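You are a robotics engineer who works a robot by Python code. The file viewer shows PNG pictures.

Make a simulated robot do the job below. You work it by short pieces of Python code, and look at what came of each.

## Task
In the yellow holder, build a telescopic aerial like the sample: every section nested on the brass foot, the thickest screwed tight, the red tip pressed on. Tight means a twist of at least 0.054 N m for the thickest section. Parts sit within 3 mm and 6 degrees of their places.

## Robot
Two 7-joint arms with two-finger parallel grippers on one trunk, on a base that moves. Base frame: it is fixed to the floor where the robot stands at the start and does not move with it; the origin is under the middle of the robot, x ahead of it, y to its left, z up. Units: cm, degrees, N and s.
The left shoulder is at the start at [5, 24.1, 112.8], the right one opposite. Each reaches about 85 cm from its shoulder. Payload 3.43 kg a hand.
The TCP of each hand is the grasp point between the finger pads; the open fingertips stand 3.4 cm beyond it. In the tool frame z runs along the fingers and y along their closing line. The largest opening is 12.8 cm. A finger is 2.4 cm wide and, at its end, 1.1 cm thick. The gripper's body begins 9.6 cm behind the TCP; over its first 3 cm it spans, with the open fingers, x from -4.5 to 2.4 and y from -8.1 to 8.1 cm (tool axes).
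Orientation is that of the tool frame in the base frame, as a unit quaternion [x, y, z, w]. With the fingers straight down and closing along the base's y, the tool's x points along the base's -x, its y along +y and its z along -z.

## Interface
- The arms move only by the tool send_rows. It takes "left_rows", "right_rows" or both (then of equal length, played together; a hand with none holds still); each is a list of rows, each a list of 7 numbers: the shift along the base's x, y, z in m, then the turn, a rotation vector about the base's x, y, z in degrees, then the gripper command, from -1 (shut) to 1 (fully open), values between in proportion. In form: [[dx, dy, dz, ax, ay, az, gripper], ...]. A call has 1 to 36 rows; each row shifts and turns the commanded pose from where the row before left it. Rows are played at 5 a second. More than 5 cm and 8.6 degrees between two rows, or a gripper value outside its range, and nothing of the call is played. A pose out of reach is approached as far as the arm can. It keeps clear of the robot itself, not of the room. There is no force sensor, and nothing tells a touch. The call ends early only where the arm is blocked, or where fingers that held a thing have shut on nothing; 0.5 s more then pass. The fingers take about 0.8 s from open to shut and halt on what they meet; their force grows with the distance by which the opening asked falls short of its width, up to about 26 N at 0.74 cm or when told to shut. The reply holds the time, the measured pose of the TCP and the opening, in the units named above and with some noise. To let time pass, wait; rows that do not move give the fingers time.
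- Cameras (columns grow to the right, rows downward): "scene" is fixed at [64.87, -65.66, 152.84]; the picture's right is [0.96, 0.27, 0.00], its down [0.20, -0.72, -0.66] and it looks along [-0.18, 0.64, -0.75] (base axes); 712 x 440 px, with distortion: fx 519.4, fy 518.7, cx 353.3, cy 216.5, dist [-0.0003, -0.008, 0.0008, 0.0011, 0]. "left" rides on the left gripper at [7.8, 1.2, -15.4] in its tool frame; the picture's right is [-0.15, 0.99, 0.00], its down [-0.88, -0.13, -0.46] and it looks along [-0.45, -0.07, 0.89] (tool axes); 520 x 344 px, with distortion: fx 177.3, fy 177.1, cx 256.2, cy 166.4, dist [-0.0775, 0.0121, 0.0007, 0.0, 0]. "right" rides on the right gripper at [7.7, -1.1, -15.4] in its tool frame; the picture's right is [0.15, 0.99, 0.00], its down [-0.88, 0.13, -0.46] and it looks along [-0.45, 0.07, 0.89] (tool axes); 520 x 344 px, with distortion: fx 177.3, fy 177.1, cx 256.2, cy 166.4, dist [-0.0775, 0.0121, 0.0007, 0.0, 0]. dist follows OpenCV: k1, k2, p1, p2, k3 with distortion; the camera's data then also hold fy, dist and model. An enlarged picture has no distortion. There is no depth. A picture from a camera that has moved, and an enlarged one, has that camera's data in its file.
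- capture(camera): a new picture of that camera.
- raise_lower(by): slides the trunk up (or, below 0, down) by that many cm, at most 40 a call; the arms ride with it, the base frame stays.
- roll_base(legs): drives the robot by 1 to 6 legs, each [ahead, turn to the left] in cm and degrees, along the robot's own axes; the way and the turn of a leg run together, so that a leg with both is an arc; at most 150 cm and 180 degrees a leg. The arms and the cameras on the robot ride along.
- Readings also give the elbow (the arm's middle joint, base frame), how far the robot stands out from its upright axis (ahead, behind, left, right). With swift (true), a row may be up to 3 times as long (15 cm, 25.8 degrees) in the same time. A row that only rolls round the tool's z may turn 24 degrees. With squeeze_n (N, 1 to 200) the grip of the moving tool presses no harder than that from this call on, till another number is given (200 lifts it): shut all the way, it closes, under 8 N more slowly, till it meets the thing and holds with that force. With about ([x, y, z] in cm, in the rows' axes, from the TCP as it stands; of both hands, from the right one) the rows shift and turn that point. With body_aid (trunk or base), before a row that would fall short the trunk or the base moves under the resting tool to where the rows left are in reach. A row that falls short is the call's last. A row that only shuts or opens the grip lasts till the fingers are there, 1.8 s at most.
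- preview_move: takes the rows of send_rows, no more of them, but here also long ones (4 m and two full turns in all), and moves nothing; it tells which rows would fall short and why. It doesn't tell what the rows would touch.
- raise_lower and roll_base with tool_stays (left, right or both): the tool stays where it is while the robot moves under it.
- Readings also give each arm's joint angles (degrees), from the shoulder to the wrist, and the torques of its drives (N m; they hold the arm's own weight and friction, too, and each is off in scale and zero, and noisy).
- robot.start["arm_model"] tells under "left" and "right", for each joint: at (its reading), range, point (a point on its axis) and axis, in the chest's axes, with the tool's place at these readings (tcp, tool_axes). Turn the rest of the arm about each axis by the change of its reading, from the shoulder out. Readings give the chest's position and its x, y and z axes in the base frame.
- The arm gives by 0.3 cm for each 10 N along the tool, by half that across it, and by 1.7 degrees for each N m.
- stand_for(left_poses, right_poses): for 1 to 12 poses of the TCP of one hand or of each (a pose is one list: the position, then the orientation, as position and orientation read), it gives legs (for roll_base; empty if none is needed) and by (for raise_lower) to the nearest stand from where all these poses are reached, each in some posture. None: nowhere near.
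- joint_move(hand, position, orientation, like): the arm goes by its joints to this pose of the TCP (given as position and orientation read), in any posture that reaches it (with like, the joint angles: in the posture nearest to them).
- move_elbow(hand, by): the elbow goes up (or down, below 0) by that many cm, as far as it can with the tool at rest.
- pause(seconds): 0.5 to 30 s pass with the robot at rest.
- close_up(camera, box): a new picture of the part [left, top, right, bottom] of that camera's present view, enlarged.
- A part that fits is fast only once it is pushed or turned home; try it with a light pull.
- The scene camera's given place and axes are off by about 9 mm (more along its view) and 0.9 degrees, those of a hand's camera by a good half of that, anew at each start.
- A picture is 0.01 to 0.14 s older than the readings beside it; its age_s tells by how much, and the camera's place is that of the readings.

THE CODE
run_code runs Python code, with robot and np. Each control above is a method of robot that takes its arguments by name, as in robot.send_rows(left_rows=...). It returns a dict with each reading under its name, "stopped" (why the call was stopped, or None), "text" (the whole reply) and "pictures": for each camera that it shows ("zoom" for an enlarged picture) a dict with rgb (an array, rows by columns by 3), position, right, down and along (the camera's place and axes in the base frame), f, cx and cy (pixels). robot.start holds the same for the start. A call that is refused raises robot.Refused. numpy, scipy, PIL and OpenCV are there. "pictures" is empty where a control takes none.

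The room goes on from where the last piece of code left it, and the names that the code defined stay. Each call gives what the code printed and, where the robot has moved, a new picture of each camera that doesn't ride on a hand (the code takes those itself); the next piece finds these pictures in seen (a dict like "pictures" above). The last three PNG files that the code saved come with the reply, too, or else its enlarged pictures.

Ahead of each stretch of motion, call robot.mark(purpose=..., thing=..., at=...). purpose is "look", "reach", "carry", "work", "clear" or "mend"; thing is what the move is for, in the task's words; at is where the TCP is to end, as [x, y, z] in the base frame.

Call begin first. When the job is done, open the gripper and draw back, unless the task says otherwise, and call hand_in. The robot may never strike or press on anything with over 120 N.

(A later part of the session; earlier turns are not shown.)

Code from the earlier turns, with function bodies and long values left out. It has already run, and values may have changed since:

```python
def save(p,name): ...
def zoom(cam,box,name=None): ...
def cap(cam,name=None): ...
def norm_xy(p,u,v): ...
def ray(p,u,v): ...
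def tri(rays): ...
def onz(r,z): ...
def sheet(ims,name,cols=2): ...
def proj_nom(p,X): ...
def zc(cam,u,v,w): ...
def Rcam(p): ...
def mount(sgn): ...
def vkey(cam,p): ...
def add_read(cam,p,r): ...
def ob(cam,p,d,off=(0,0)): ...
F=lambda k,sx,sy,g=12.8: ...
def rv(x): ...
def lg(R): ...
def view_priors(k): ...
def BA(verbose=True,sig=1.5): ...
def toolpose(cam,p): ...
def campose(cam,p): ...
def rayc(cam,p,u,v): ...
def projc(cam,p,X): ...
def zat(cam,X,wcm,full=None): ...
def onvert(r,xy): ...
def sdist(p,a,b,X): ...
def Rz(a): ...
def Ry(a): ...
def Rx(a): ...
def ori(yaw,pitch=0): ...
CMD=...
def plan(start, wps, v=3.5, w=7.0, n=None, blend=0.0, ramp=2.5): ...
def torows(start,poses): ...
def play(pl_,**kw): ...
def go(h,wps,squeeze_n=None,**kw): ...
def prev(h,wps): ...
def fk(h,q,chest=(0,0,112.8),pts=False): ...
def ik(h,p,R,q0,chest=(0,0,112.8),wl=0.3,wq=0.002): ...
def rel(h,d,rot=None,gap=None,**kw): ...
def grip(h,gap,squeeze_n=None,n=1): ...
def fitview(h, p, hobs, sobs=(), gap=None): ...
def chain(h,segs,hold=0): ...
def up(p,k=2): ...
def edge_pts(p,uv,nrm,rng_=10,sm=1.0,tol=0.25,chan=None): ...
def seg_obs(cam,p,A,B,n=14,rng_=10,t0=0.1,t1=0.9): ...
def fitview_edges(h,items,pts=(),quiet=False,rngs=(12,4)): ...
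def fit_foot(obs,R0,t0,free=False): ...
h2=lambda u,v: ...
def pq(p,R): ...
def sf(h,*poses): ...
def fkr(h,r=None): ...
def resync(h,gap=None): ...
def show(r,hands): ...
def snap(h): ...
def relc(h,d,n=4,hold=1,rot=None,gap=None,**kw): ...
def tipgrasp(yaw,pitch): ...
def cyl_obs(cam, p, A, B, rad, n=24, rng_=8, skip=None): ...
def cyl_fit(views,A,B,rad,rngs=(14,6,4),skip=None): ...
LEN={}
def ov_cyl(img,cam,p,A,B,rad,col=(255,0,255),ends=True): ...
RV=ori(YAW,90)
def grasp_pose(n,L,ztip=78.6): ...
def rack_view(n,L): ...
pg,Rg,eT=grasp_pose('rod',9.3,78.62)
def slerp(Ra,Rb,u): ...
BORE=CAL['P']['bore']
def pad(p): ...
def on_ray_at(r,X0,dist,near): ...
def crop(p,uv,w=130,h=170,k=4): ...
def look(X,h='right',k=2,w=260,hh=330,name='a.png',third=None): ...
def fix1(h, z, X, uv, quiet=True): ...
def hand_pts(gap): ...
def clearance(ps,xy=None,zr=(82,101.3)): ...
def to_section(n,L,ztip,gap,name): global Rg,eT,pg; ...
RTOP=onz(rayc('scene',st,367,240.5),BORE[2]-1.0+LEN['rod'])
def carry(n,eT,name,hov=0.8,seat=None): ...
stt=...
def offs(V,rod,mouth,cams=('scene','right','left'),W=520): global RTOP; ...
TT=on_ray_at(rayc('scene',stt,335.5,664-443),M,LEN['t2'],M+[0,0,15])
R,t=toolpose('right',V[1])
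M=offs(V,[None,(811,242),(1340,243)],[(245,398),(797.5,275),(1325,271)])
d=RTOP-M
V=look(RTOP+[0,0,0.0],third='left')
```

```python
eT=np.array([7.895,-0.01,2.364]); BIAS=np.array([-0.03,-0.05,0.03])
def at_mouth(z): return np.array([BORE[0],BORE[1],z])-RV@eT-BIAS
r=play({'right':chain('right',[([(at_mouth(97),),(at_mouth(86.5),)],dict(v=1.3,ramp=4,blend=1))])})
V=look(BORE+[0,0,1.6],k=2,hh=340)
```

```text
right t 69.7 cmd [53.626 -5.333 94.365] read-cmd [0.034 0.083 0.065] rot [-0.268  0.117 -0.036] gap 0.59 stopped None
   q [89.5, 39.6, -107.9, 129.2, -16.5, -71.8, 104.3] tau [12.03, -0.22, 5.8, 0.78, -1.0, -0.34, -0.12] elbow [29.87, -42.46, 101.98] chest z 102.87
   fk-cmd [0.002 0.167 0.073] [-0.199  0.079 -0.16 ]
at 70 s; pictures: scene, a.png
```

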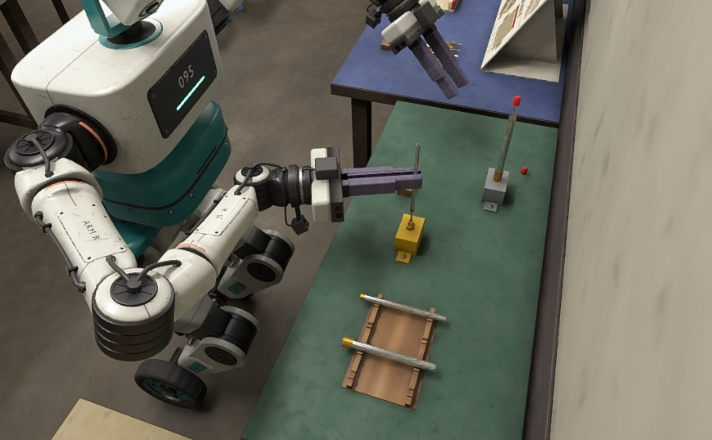

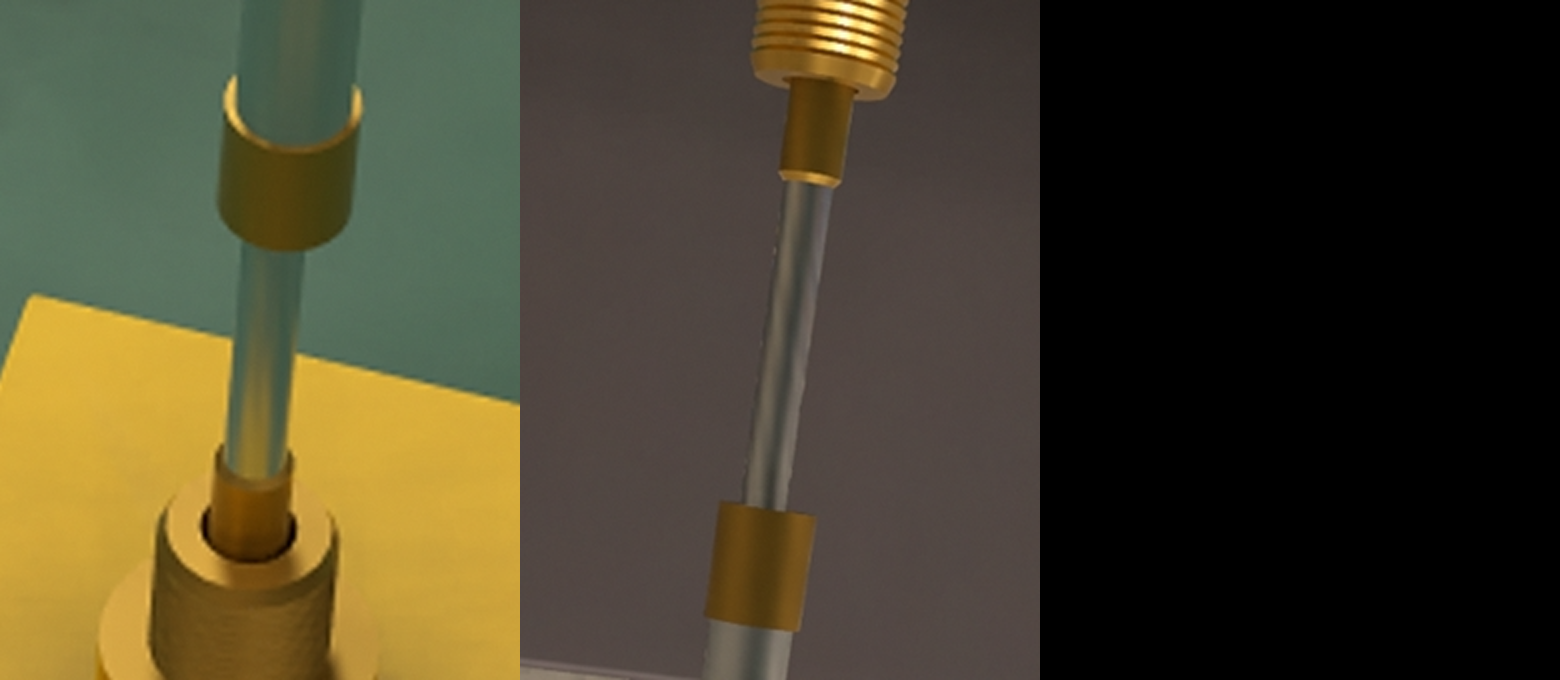

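```python
r=relc('right',[-0.03,-0.06,-1.0],n=4,hold=0)
if r['right_joint torques'][4]<-0.6:
    r=relc('right',[0,0,-0.95],n=3,hold=0)
V=look(BORE+[0,0,0.8],k=2,hh=340); stt=zat('scene',BORE+[0,0,16.5],6); save(stt,'b.png')
```

```text
right t 70.9 cmd [53.596 -5.393 93.365] read-cmd [-0.066  0.013 -0.025] rot [-0.094  0.066 -0.209] gap 0.59 stopped None
   q [87.9, 39.5, -108.4, 129.0, -18.5, -72.1, 104.7] tau [11.98, 0.54, 5.76, 1.06, -1.04, -0.21, -0.1] elbow [29.94, -42.36, 101.21] chest z 102.87
   fk-cmd [-0.199  0.251  0.101] [-0.181  0.073 -0.049]
right t 72.0 cmd [53.596 -5.393 92.415] read-cmd [-0.006  0.073  0.125] rot [-0.174  0.052 -0.13 ] gap 0.59 stopped None
   q [87.6, 39.1, -110.0, 128.3, -20.1, -72.4, 106.1] tau [11.64, -0.37, 5.53, 0.78, -1.21, -0.34, -0.04] elbow [30.25, -42.45, 101.14] chest z 102.84
   fk-cmd [-0.139  0.175  0.108] [-0.189  0.063 -0.138]
at 72 s; pictures: scene, a.png, b.png
```

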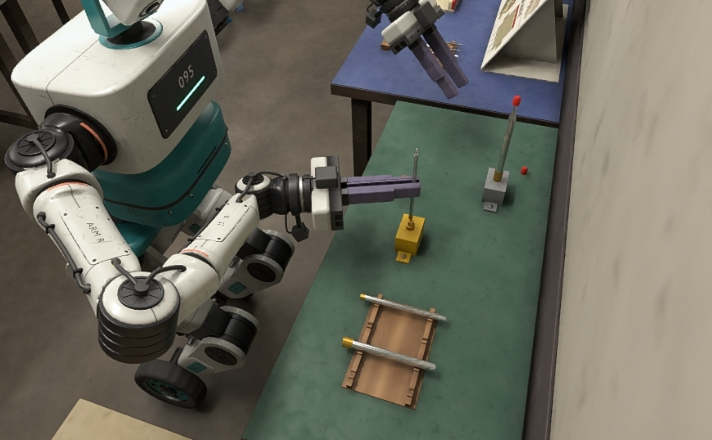

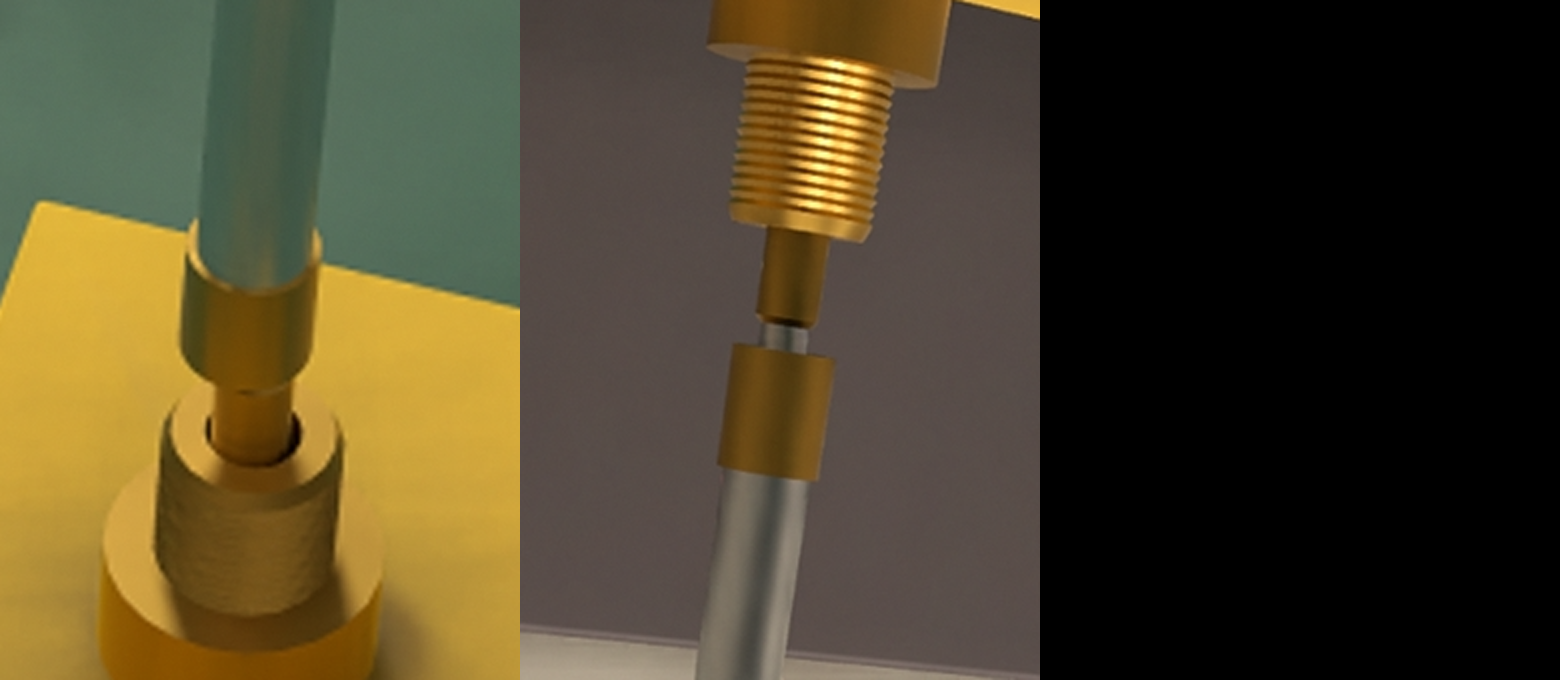

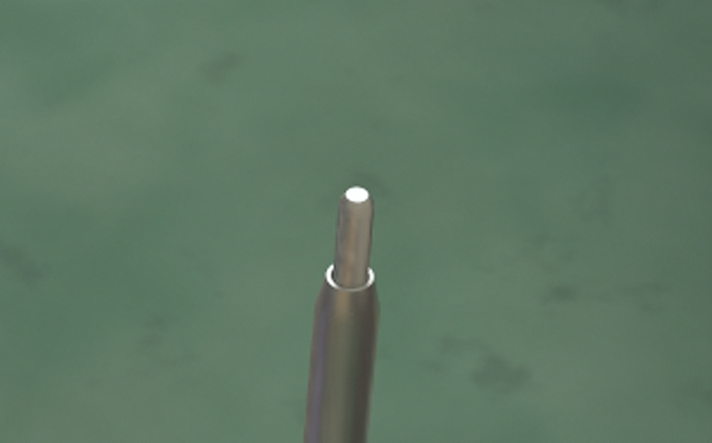

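```python
r=relc('right',[0.03,0,-0.72],n=3,hold=0)
V=look(BORE+[0,0,0.5],k=2,hh=340)
if r['right_joint torques'][4]<0.3:
    robot.mark(purpose='clear',thing='second section',at=[float(x) for x in CMD['right'][0]-4*RV[:,2]])
    r=grip('right',3.2)
    V=look(BORE+[0,0,0.5],k=2,hh=340,name='b.png')
```

```text
right t 72.9 cmd [53.626 -5.393 91.695] read-cmd [0.024 0.093 0.135] rot [-0.094  0.066 -0.05 ] gap 0.59 stopped None
   q [86.7, 38.9, -110.3, 127.6, -21.3, -72.2, 106.5] tau [11.82, 0.46, 5.68, 0.96, -1.03, -0.24, -0.08] elbow [30.17, -42.18, 100.26] chest z 102.84
   fk-cmd [-0.067  0.22   0.219] [-0.208 -0.001 -0.06 ]
right t 73.6 cmd [53.626 -5.393 91.695] read-cmd [0.024 0.093 0.135] rot [-0.174  0.052 -0.13 ] gap 3.19 stopped None
   q [86.6, 38.9, -110.2, 127.6, -21.3, -72.2, 106.5] tau [11.85, 0.27, 5.48, 1.08, -1.05, -0.33, -0.08] elbow [30.17, -42.18, 100.26] chest z 102.84
   fk-cmd [-0.072  0.231  0.213] [-0.13   0.036 -0.064]
at 74 s; pictures: scene, a.png, b.png
```

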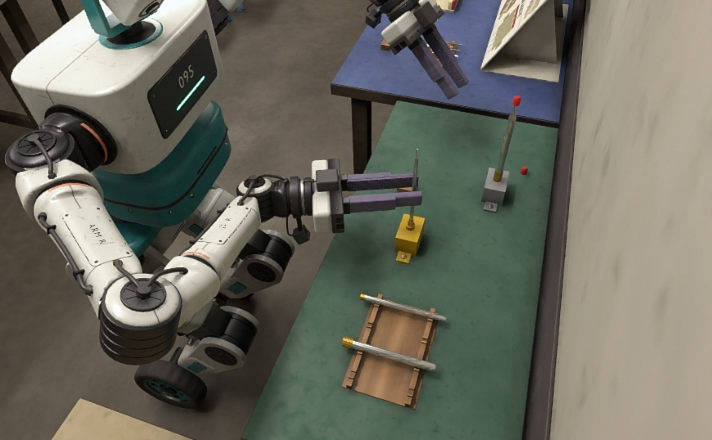

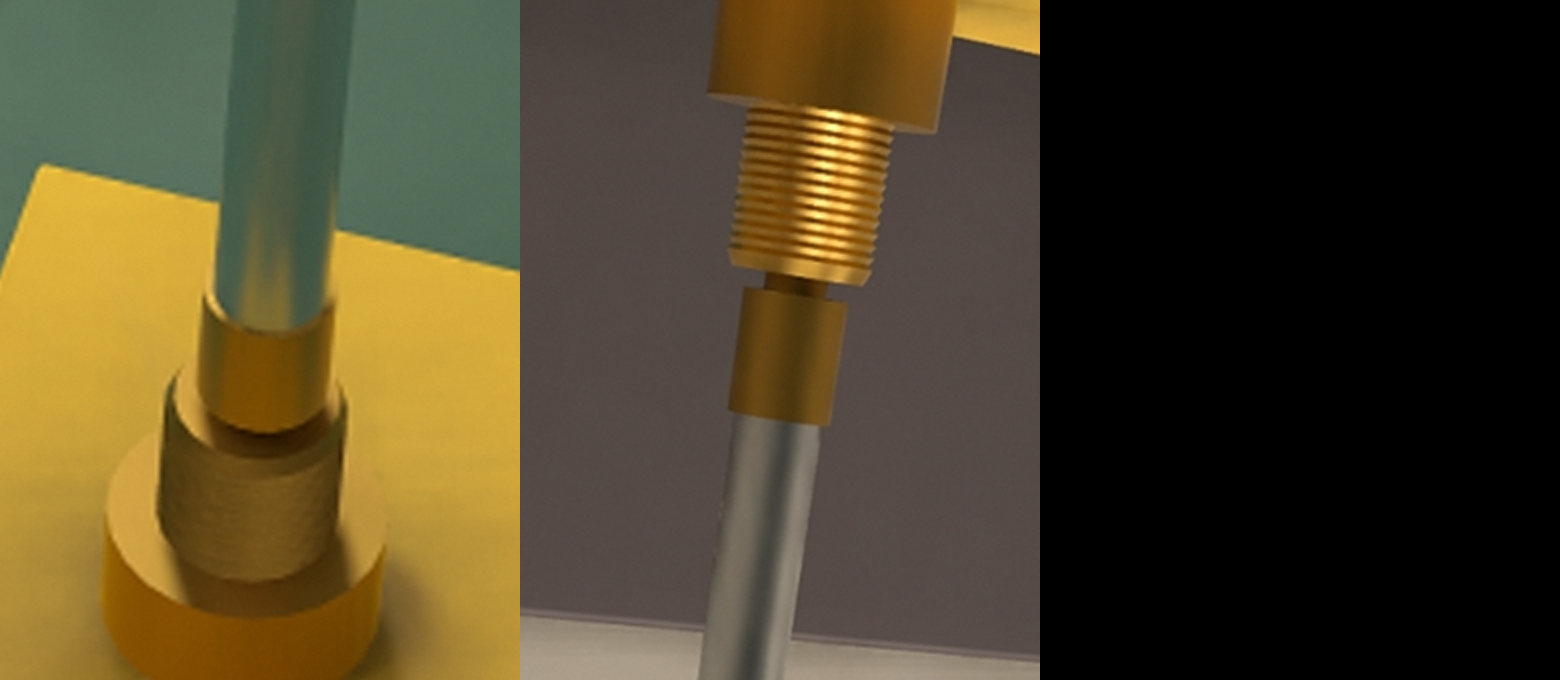

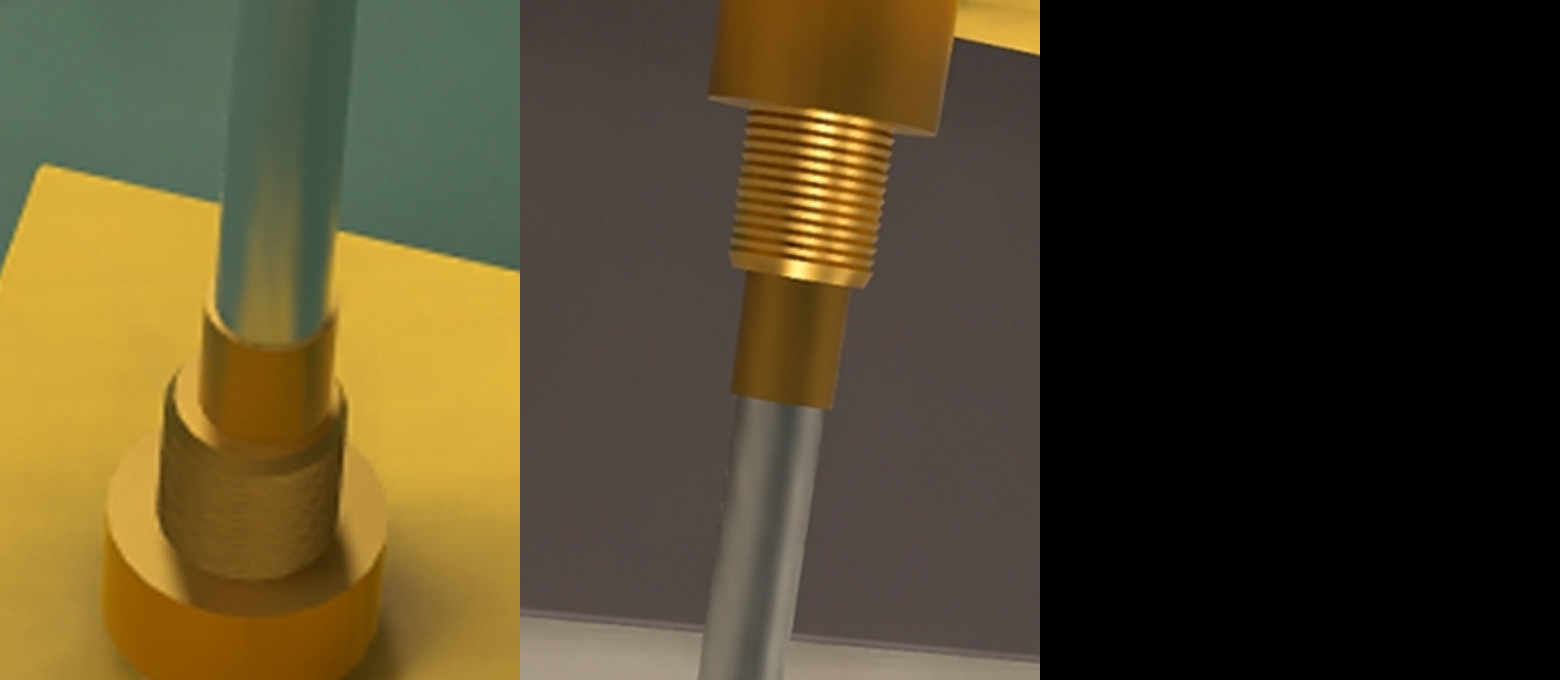

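```python
out=to_section('t3',7.8,78.68,2.7,'third section')
st=zat('scene',BORE+[0,0,16.8],6); save(st,'b.png')
```

```text
22 every row is in reach [1.6 1.6 2.2 2.8 2.9 2.5 2.4 2.9 3.7 4.8 5.8 6.  4.8 4.4 4.9 5.7 6.4 6.9 7.2 7.2 7.2 7.2]
right t 78.2 cmd [ 58.383 -20.013  82.08 ] read-cmd [-0.043 -0.087  0.22 ] rot [ 0.112 -0.117  0.167] gap 2.86 stopped None
   q [100.4, 27.0, -103.6, 65.2, 102.0, -85.8, 39.5] tau [16.81, 0.12, 5.05, -0.9, -0.06, 0.04, -0.09] elbow [33.06, -36.51, 107.27] chest z 102.88
   fk-cmd [-0.015  0.028  0.209] [-0.009 -0.232  0.093]
ends in tool [7.819 0.075 2.427] [-6.601  0.045  2.466] tip z 78.84257549415555
at 78 s; pictures: scene, a.png, b.png
```

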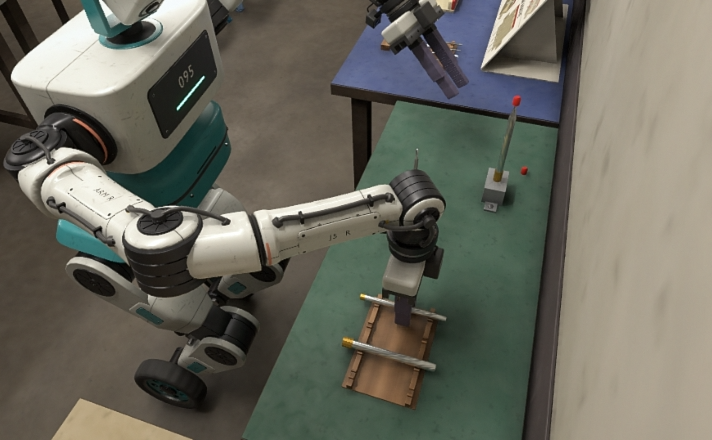

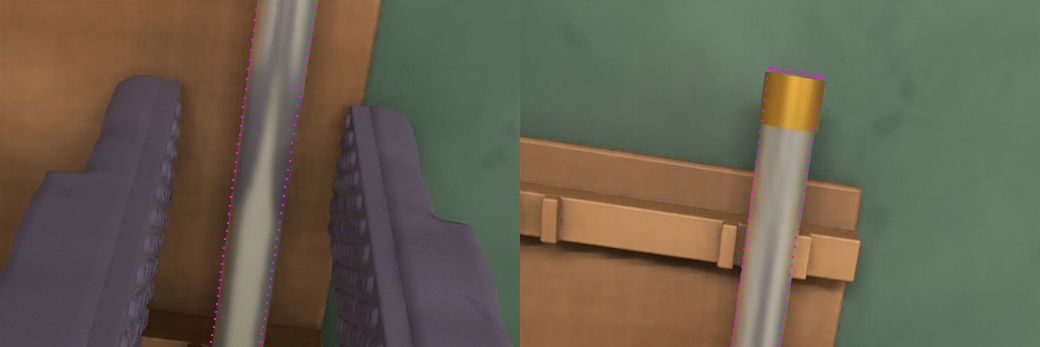

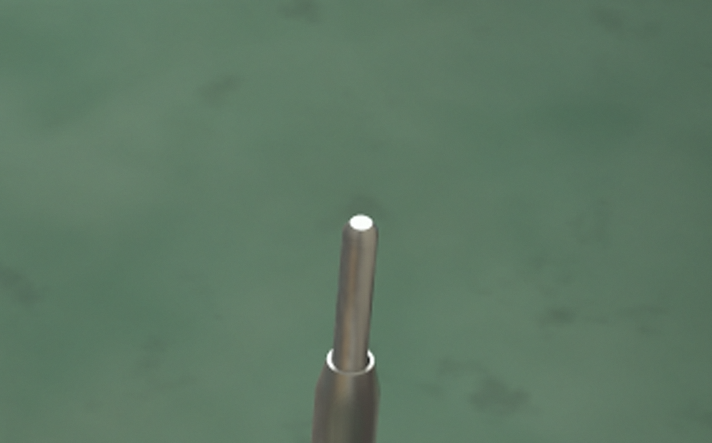

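```python
RTOP=onz(rayc('scene',st,361,222.5),RTOP[2]); print(RTOP)
r=grip('right',0,squeeze_n=12)
g0b=zoom('right',[225,60,300,110])
eT=np.array([7.79,-0.03,2.4])
r=carry('t3',eT,'third section',hov=0.6)
if r:
    V=look(RTOP+[0,0,0.4],third='left'); g1b=zoom('right',[225,60,300,110]); stt=zat('scene',RTOP+[0,0,0.6+14.4],6); sheet([g0b,g1b,stt],'b.png')
```

```text
[ 55.875  -4.624 100.623]
right t 79.8 cmd [ 58.383 -20.013  82.08 ] read-cmd [ 0.057 -0.177  0.07 ] rot [ 0.112 -0.117  0.167] gap 0.88 stopped None
   q [100.3, 26.9, -103.5, 64.9, 102.0, -85.8, 39.3] tau [16.79, 0.01, 4.97, -0.98, 0.01, 0.03, -0.06] elbow [33.19, -36.55, 107.38] chest z 102.88
   fk-cmd [0.068 0.04  0.197] [ 0.081 -0.24   0.115]
24 every row is in reach [[ 15.3  15.3  15.3  15.   14.6  13.9  13.1  12.3  11.6  10.8  10.    9.2   8.4   7.5   6.8   6.1   5.3   4.2   3.    2.    1.4   0.8   0.6   0.6]
 [ 79.9  80.6  81.6  82.7  84.   85.   86.1  87.2  88.3  89.5  90.8  92.2  93.6  95.1  96.7  98.4 100.2 101.6 102.2 102.2 102.  101.4 101.2 101.2]] 5.4
right t 84.9 cmd [ 53.61   -5.417 109.013] read-cmd [-0.07   0.077  0.147] rot [-0.225 -0.122  0.11 ] gap 0.87 stopped None
   q [110.0, 41.9, -96.6, 130.5, 13.9, -67.0, 94.5] tau [11.19, -0.01, 5.59, -1.57, -1.14, -0.13, -0.06] elbow [27.76, -43.42, 110.71] chest z 102.8
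   fk-cmd [-0.096  0.217  0.242] [-0.157 -0.106  0.213]
at 85 s; pictures: scene, a.png, b.png
```

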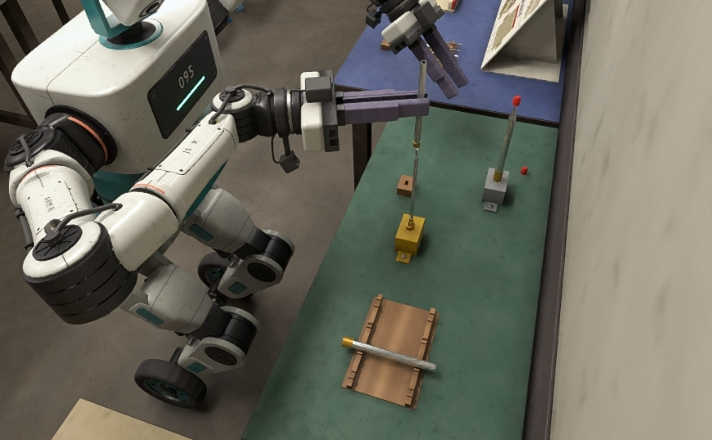

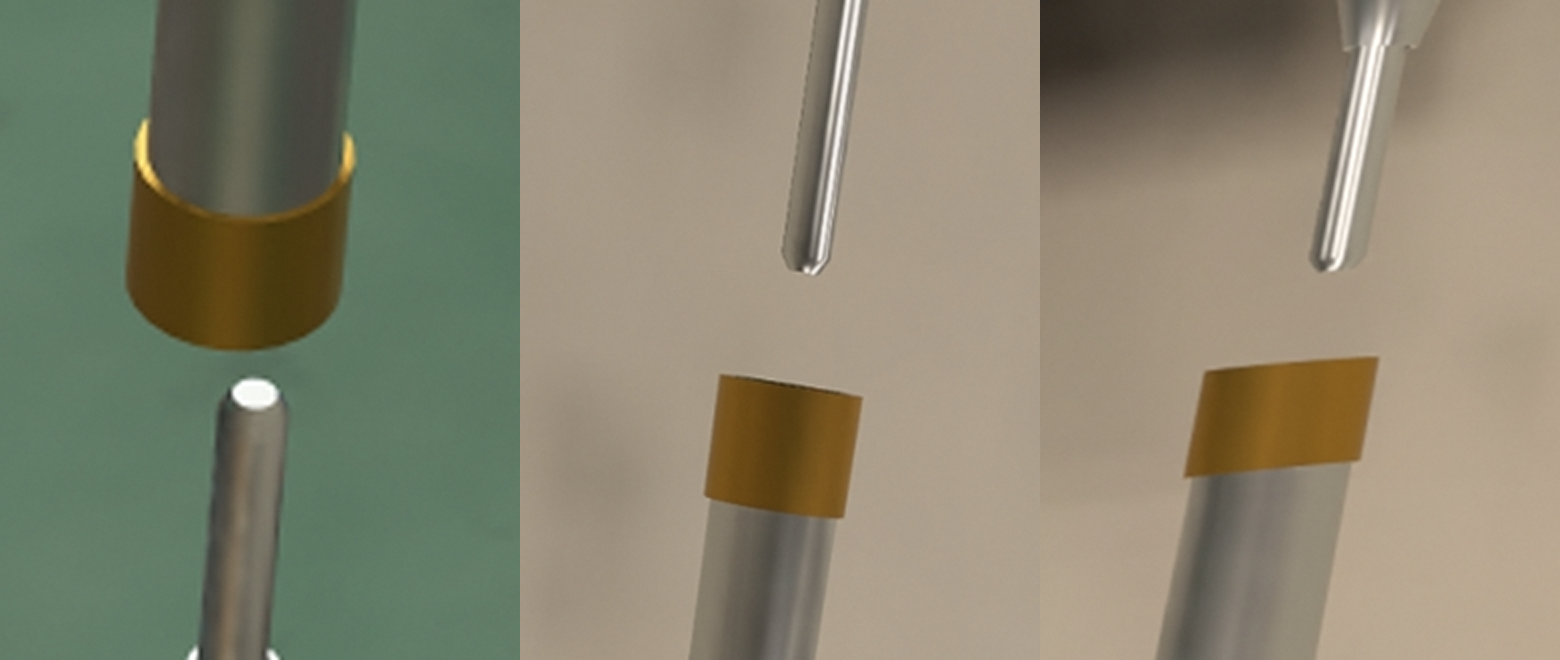

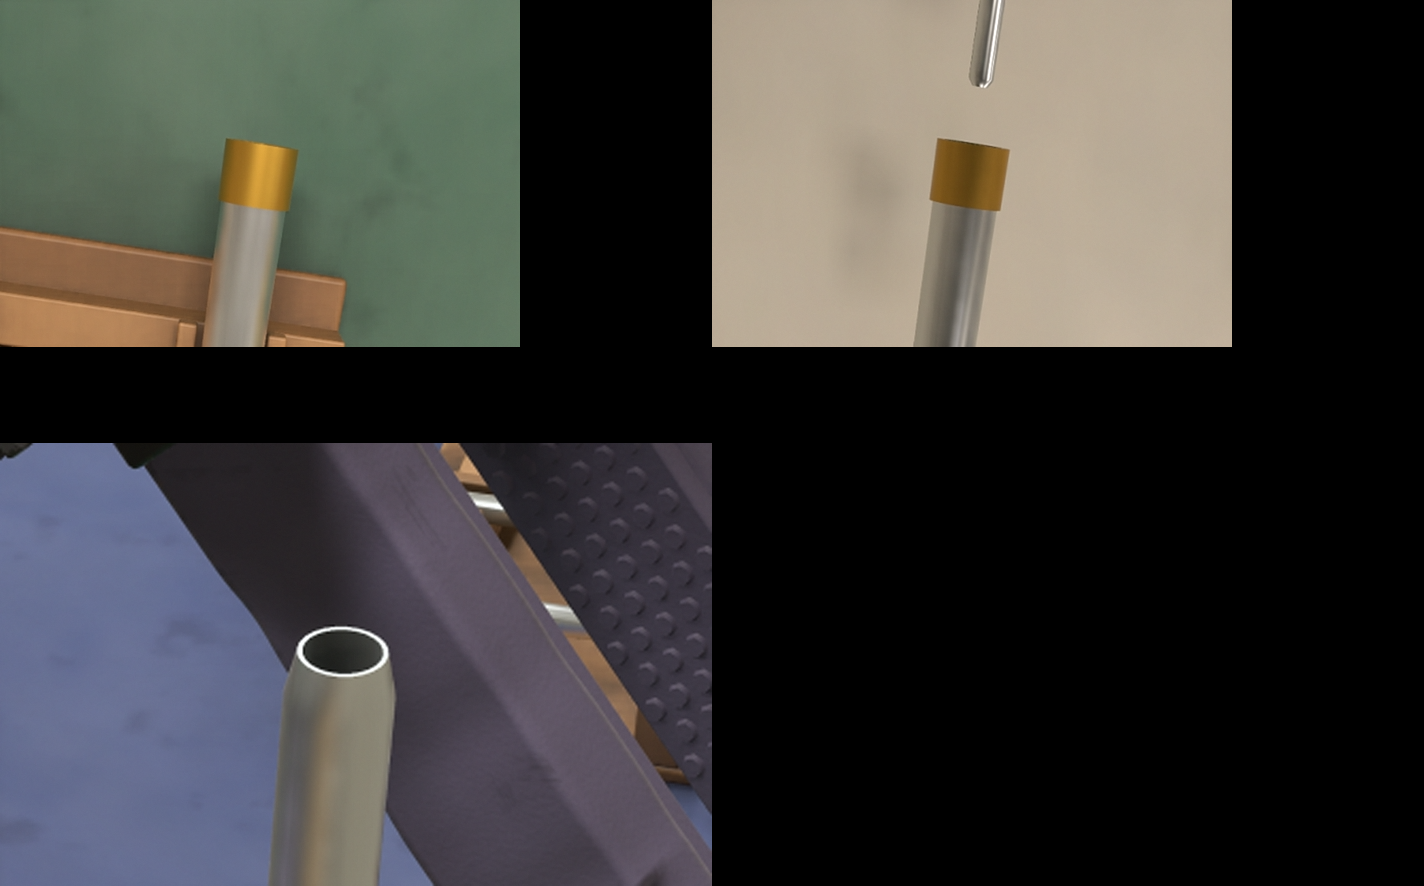

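```python
M=offs(V,[(255,394),(804,274),(1336,272)],[(233,280),(791,386),(1292,364)])
TT=on_ray_at(rayc('scene',stt,343,651.5-443),M,LEN['t3'],M+[0,0,15]); print('tilt',np.degrees((TT-M)[:2]/14.4))
R,t=toolpose('right',V[1]); eT=R.T@(M-t); print(eT,R.T@(TT-t),t-CMD['right'][0])
d=RTOP-M; P=CMD['right'][0]+[0.8*d[0],0.8*d[1],0]
r=play({'right':chain('right',[([(P+[0,0,-0.5],),(P+[0,0,-1.2],)],dict(n=4))])})
V=look(RTOP+[0,0,-0.6],third='left')
```

```text
rod top [ 55.875  -4.627 100.623] mouth-rod [-0.154 -0.033  0.713] [0.01  0.004 0.009]
tilt [ 0.18  -0.084]
[ 7.84  -0.012  2.253] [-6.58  -0.104  2.299] [-0.024  0.018  0.162]
right t 86.0 cmd [ 53.733  -5.391 107.813] read-cmd [-0.123  0.101  0.187] rot [-0.225 -0.122  0.11 ] gap 0.87 stopped None
   q [108.0, 41.9, -97.3, 131.0, 11.2, -67.5, 95.3] tau [11.34, -0.05, 5.62, -1.45, -1.17, -0.18, -0.06] elbow [28.27, -43.3, 110.06] chest z 102.8
   fk-cmd [-0.196  0.2    0.126] [-0.13  -0.046  0.248]
at 86 s; pictures: scene, a.png
```

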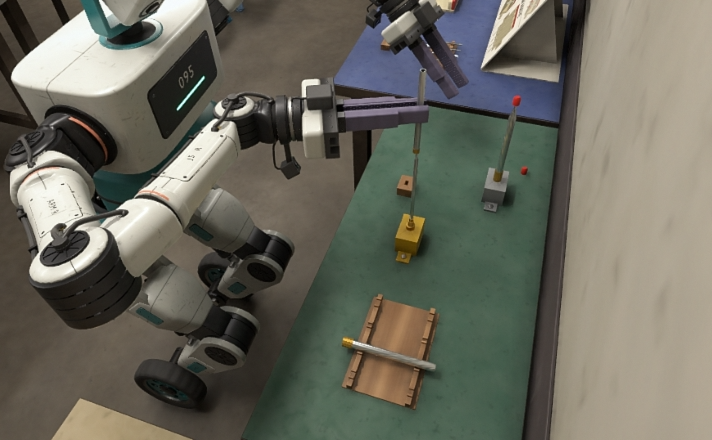

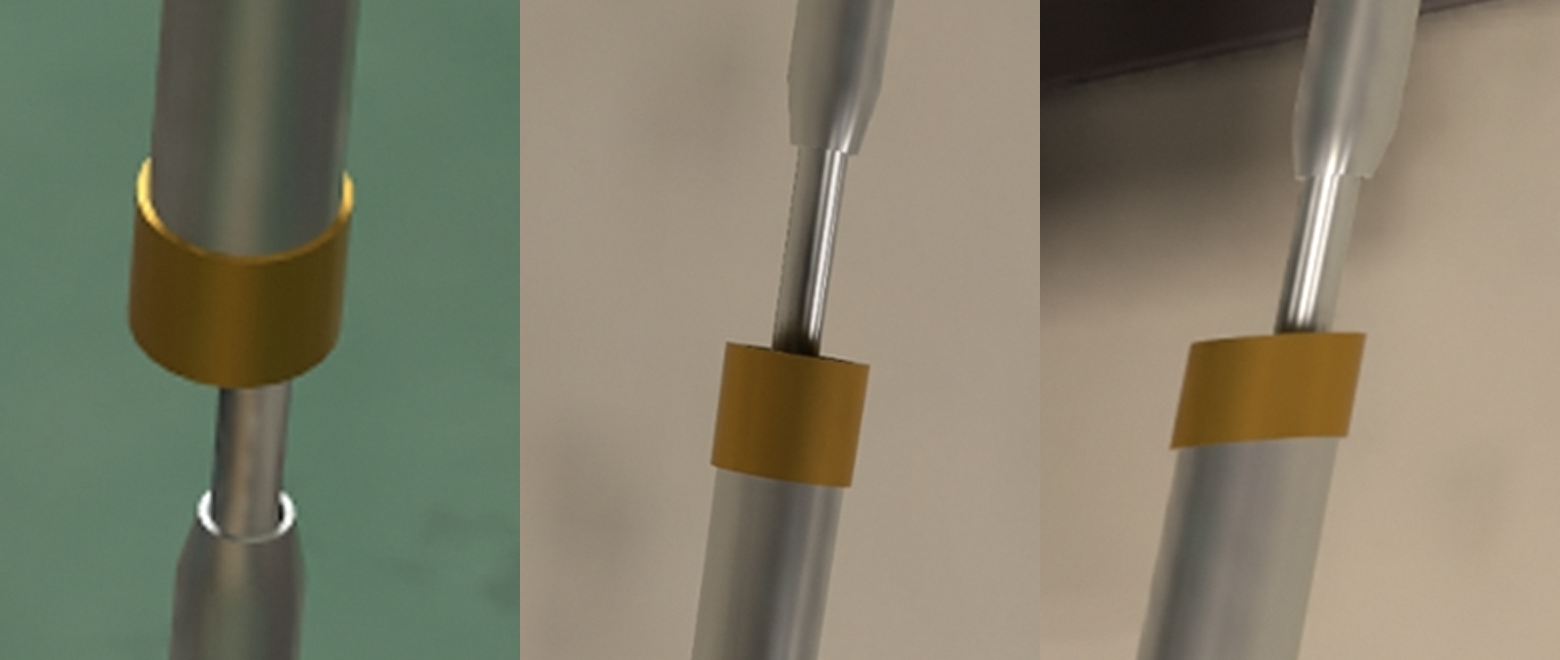

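```python
BIAS=np.array([-0.06,0.03,0.12])
r=relc('right',[0.06,0,-1.7],n=4,hold=0)
if r['right_joint torques'][4]<-0.6:
    r=play({'right':chain('right',[([(at_mouth(96),),(at_mouth(85.2),)],dict(v=1.2,ramp=4,blend=1))])})
V=look(BORE+[0,0,1.0],k=2,hh=340); stt=zat('scene',BORE+[0,0,16.5],6); save(stt,'b.png')
```

```text
right t 87.3 cmd [ 53.793  -5.391 106.113] read-cmd [0.037 0.011 0.087] rot [-0.16  -0.028  0.363] gap 0.87 stopped None
   q [106.0, 41.7, -99.2, 131.1, 7.3, -67.8, 96.9] tau [11.14, -0.88, 5.48, -1.21, -1.18, -0.22, -0.04] elbow [28.63, -43.37, 109.26] chest z 102.88
   fk-cmd [-0.02   0.194  0.138] [-0.202 -0.124  0.219]
right t 90.7 cmd [53.759 -5.373 92.92 ] read-cmd [-0.049 -0.037 -0.   ] rot [-0.239 -0.042  0.284] gap 0.87 stopped None
   q [87.1, 39.6, -109.0, 128.0, -20.2, -71.2, 105.5] tau [11.76, -0.39, 5.72, 0.91, -1.1, -0.38, -0.09] elbow [29.94, -42.57, 101.41] chest z 103.07
   fk-cmd [-0.039  0.075  0.076] [-0.19  -0.14   0.227]
at 91 s; pictures: scene, a.png, b.png
```

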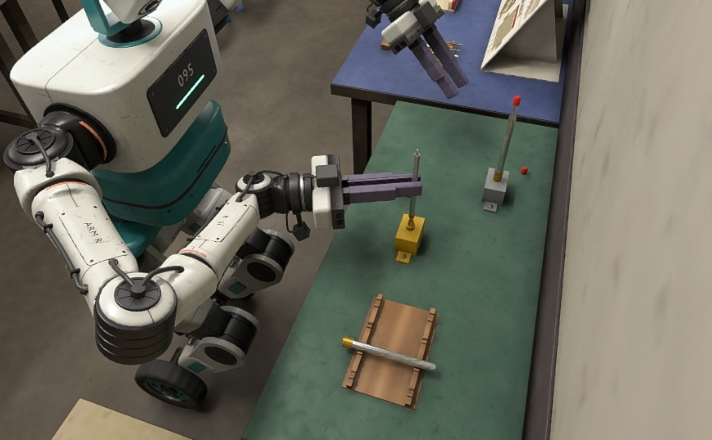

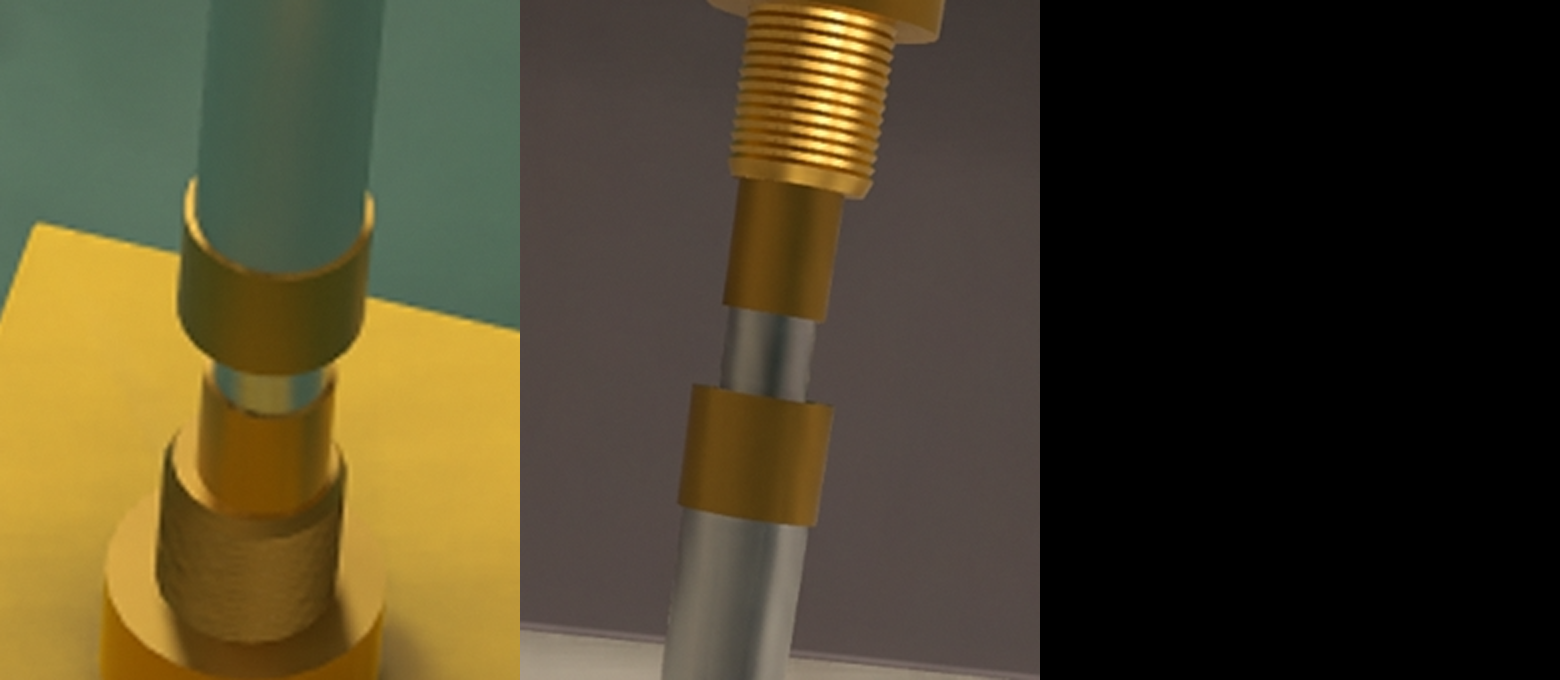

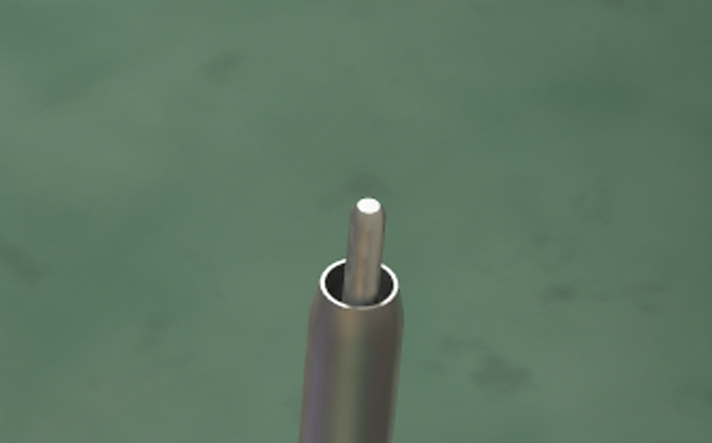

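```python
r=relc('right',[0.0,0,-0.75],n=3,hold=0)
if r['right_joint torques'][4]<-0.6:
    r=relc('right',[0.0,0,-0.5],n=2,hold=0)
    if r['right_joint torques'][4]<0.3:
        robot.mark(purpose='clear',thing='third section',at=[float(x) for x in CMD['right'][0]-4*RV[:,2]])
        r=grip('right',3.6)
V=look(BORE+[0,0,0.5],k=2,hh=340); stt=zat('scene',BORE+[0,0,15.5],6); save(stt,'b.png')
```

```text
right t 91.7 cmd [53.759 -5.373 92.17 ] read-cmd [-0.039  0.103  0.02 ] rot [-0.16  -0.028  0.204] gap 0.87 stopped None
   q [87.2, 39.2, -110.4, 127.4, -21.3, -71.3, 106.8] tau [11.78, 0.68, 5.62, 0.91, -1.13, -0.31, -0.07] elbow [29.87, -42.45, 100.97] chest z 103.03
   fk-cmd [-0.046 -0.009  0.155] [-0.163 -0.144  0.321]
right t 92.4 cmd [53.759 -5.373 91.67 ] read-cmd [-0.029  0.113  0.16 ] rot [-0.225 -0.122  0.11 ] gap 0.87 stopped None
   q [86.4, 39.0, -110.6, 127.2, -22.1, -71.7, 106.9] tau [11.71, 0.59, 5.52, 1.31, -1.18, -0.4, -0.07] elbow [30.3, -42.29, 100.76] chest z 103.03
   fk-cmd [-0.141 -0.006  0.154] [-0.214 -0.116  0.185]
right t 93.2 cmd [53.759 -5.373 91.67 ] read-cmd [-0.029  0.103  0.16 ] rot [-0.225 -0.122  0.11 ] gap 3.54 stopped None
   q [86.4, 39.0, -110.5, 127.2, -22.1, -71.7, 106.9] tau [11.86, 0.09, 5.54, 1.16, -1.05, -0.34, -0.08] elbow [30.3, -42.29, 100.76] chest z 103.03
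   fk-cmd [-0.128  0.005  0.233] [-0.137 -0.179  0.18 ]
at 93 s; pictures: scene, a.png, b.png
```

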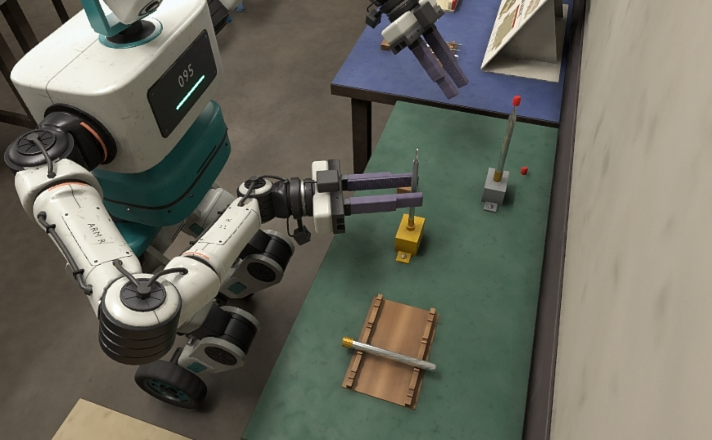

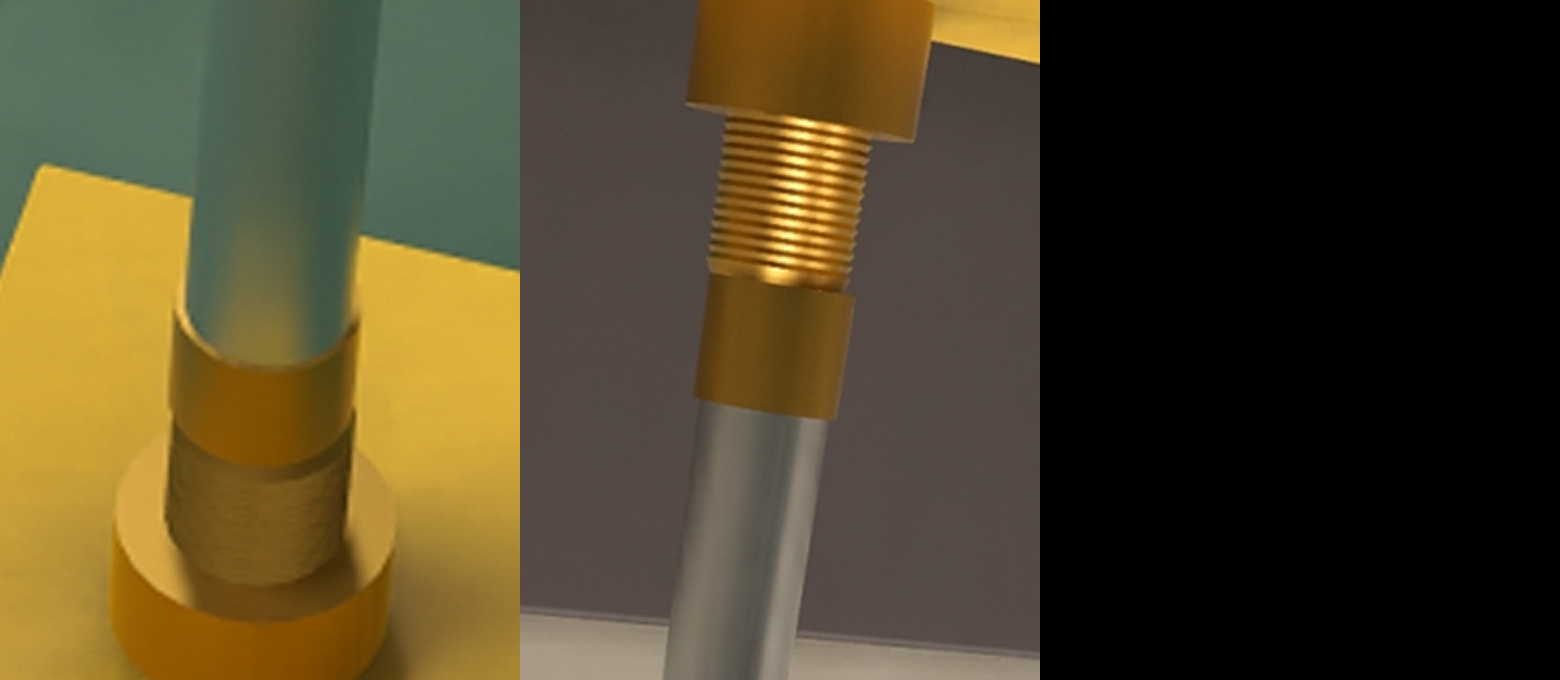

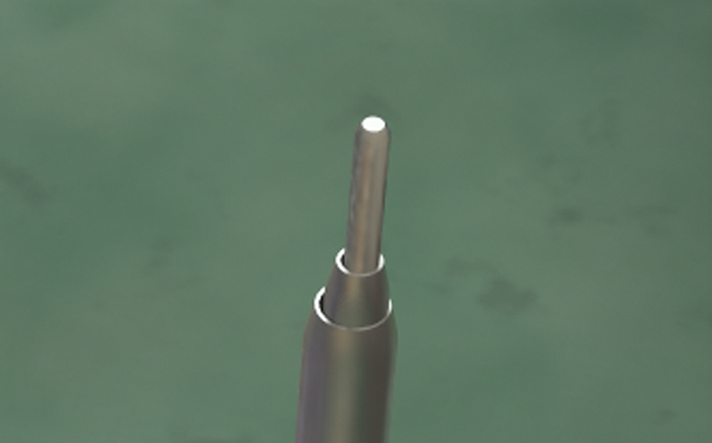

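```python
out=to_section('t4',7.8,78.72,3.0,'thickest section')
st=zat('scene',BORE+[0,0,16.8],6); save(st,'b.png')
```

```text
22 every row is in reach [ 1.8  1.8  2.2  2.7  3.2  3.2  4.1  5.5  7.2  8.9 10.3 10.2 10.5 11.4 12.7 14.  15.1 15.7 16.  16.  16.  16. ]
right t 98.1 cmd [ 57.947 -28.761  82.12 ] read-cmd [-0.057  0.041  0.1  ] rot [ 0.221 -0.349  0.133] gap 2.97 stopped None
   q [103.3, 36.7, -108.8, 67.3, 104.0, -84.0, 30.6] tau [16.37, -0.59, 5.02, -1.15, -0.07, 0.09, -0.04] elbow [30.29, -41.13, 108.34] chest z 102.83
   fk-cmd [-0.158  0.132  0.013] [ 0.153 -0.345  0.207]
ends in tool [ 7.732 -0.056  2.185] [-6.902 -0.102  2.269] tip z 78.79411779147914
at 98 s; pictures: scene, a.png, b.png
```

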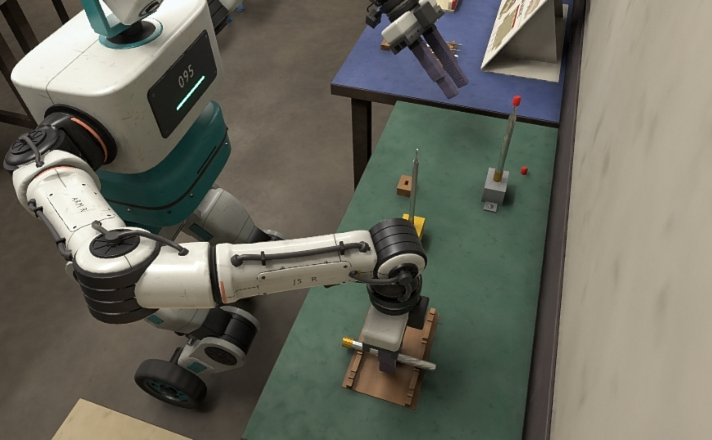

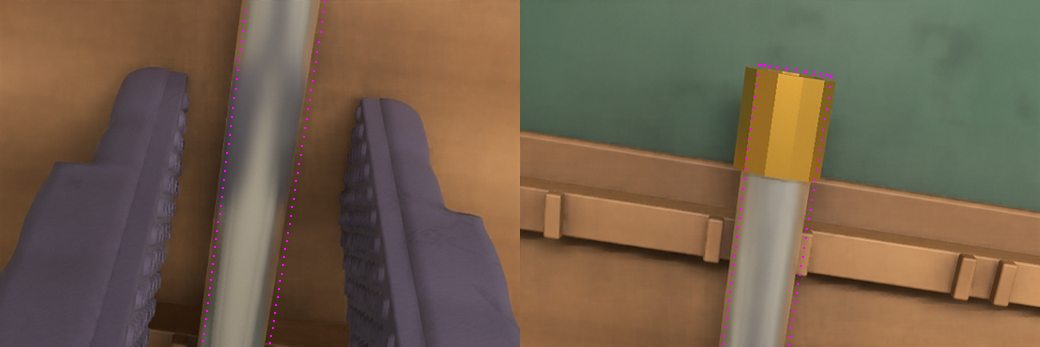

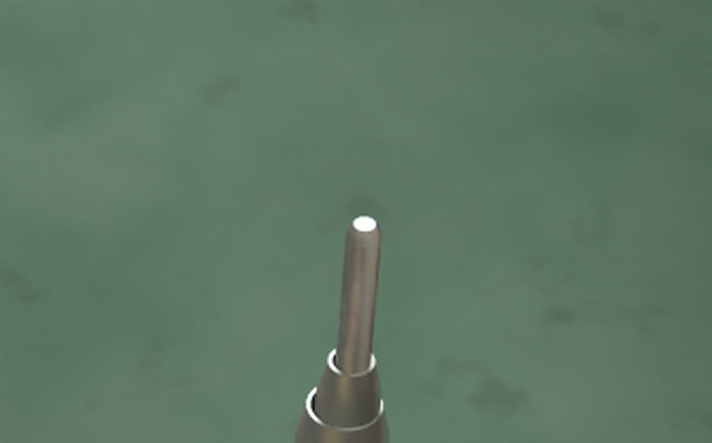

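```python
RTOP=onz(rayc('scene',st,364.5,224),RTOP[2]); print(RTOP)
P=CMD['right'][0]+[0,-0.1,0]
r=play({'right':[[P,Rg,2.2],[P,Rg,0]]},squeeze_n=14)
g0b=zoom('right',[225,60,300,110])
eT=np.array([7.72,-0.02,2.08])
r=carry('t4',eT,'thickest section',hov=0.6,seat=BORE-[0,0,0.7])
if r:
    V=look(RTOP+[0,0,0.4],third='left'); g1b=zoom('right',[225,60,300,110]); stt=zat('scene',RTOP+[0,0,0.6+14.6],6); sheet([g0b,g1b,stt],'b.png')
```

```text
[ 55.913  -4.638 100.623]
right t 99.5 cmd [ 57.947 -28.861  82.12 ] read-cmd [-0.077  0.081  0.02 ] rot [ 0.109 -0.232  0.133] gap 1.2 stopped None
   q [103.2, 36.6, -108.7, 66.9, 103.9, -84.2, 30.3] tau [16.23, -0.89, 5.23, -1.05, 0.14, 0.11, -0.08] elbow [30.78, -41.33, 108.1] chest z 102.83
   fk-cmd [-0.086  0.094  0.023] [ 0.037 -0.278  0.246]
24 every row is in reach [[ 24.1  24.1  24.1  23.6  22.8  21.5  20.1  18.7  17.3  15.9  14.5  13.   11.6  10.2   8.9   7.5   6.2   4.6   3.1   2.1   1.4   0.8   0.6   0.6]
 [ 80.3  80.9  82.   83.1  84.4  85.4  86.4  87.5  88.6  89.8  91.1  92.4  93.8  95.3  96.8  98.5 100.2 101.6 102.2 102.2 102.  101.4 101.2 101.2]] 6.5
right t 104.6 cmd [ 53.952  -5.331 108.943] read-cmd [-0.022 -0.019  0.247] rot [-0.493 -0.005  0.19 ] gap 1.16 stopped None
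   q [112.1, 41.5, -99.2, 129.7, 13.7, -65.9, 96.2] tau [11.35, -1.0, 5.73, -2.05, -1.19, -0.16, -0.05] elbow [27.77, -43.41, 111.85] chest z 102.84
   fk-cmd [-0.041  0.046  0.238] [-0.35  -0.068  0.236]
at 105 s; pictures: scene, a.png, b.png
```

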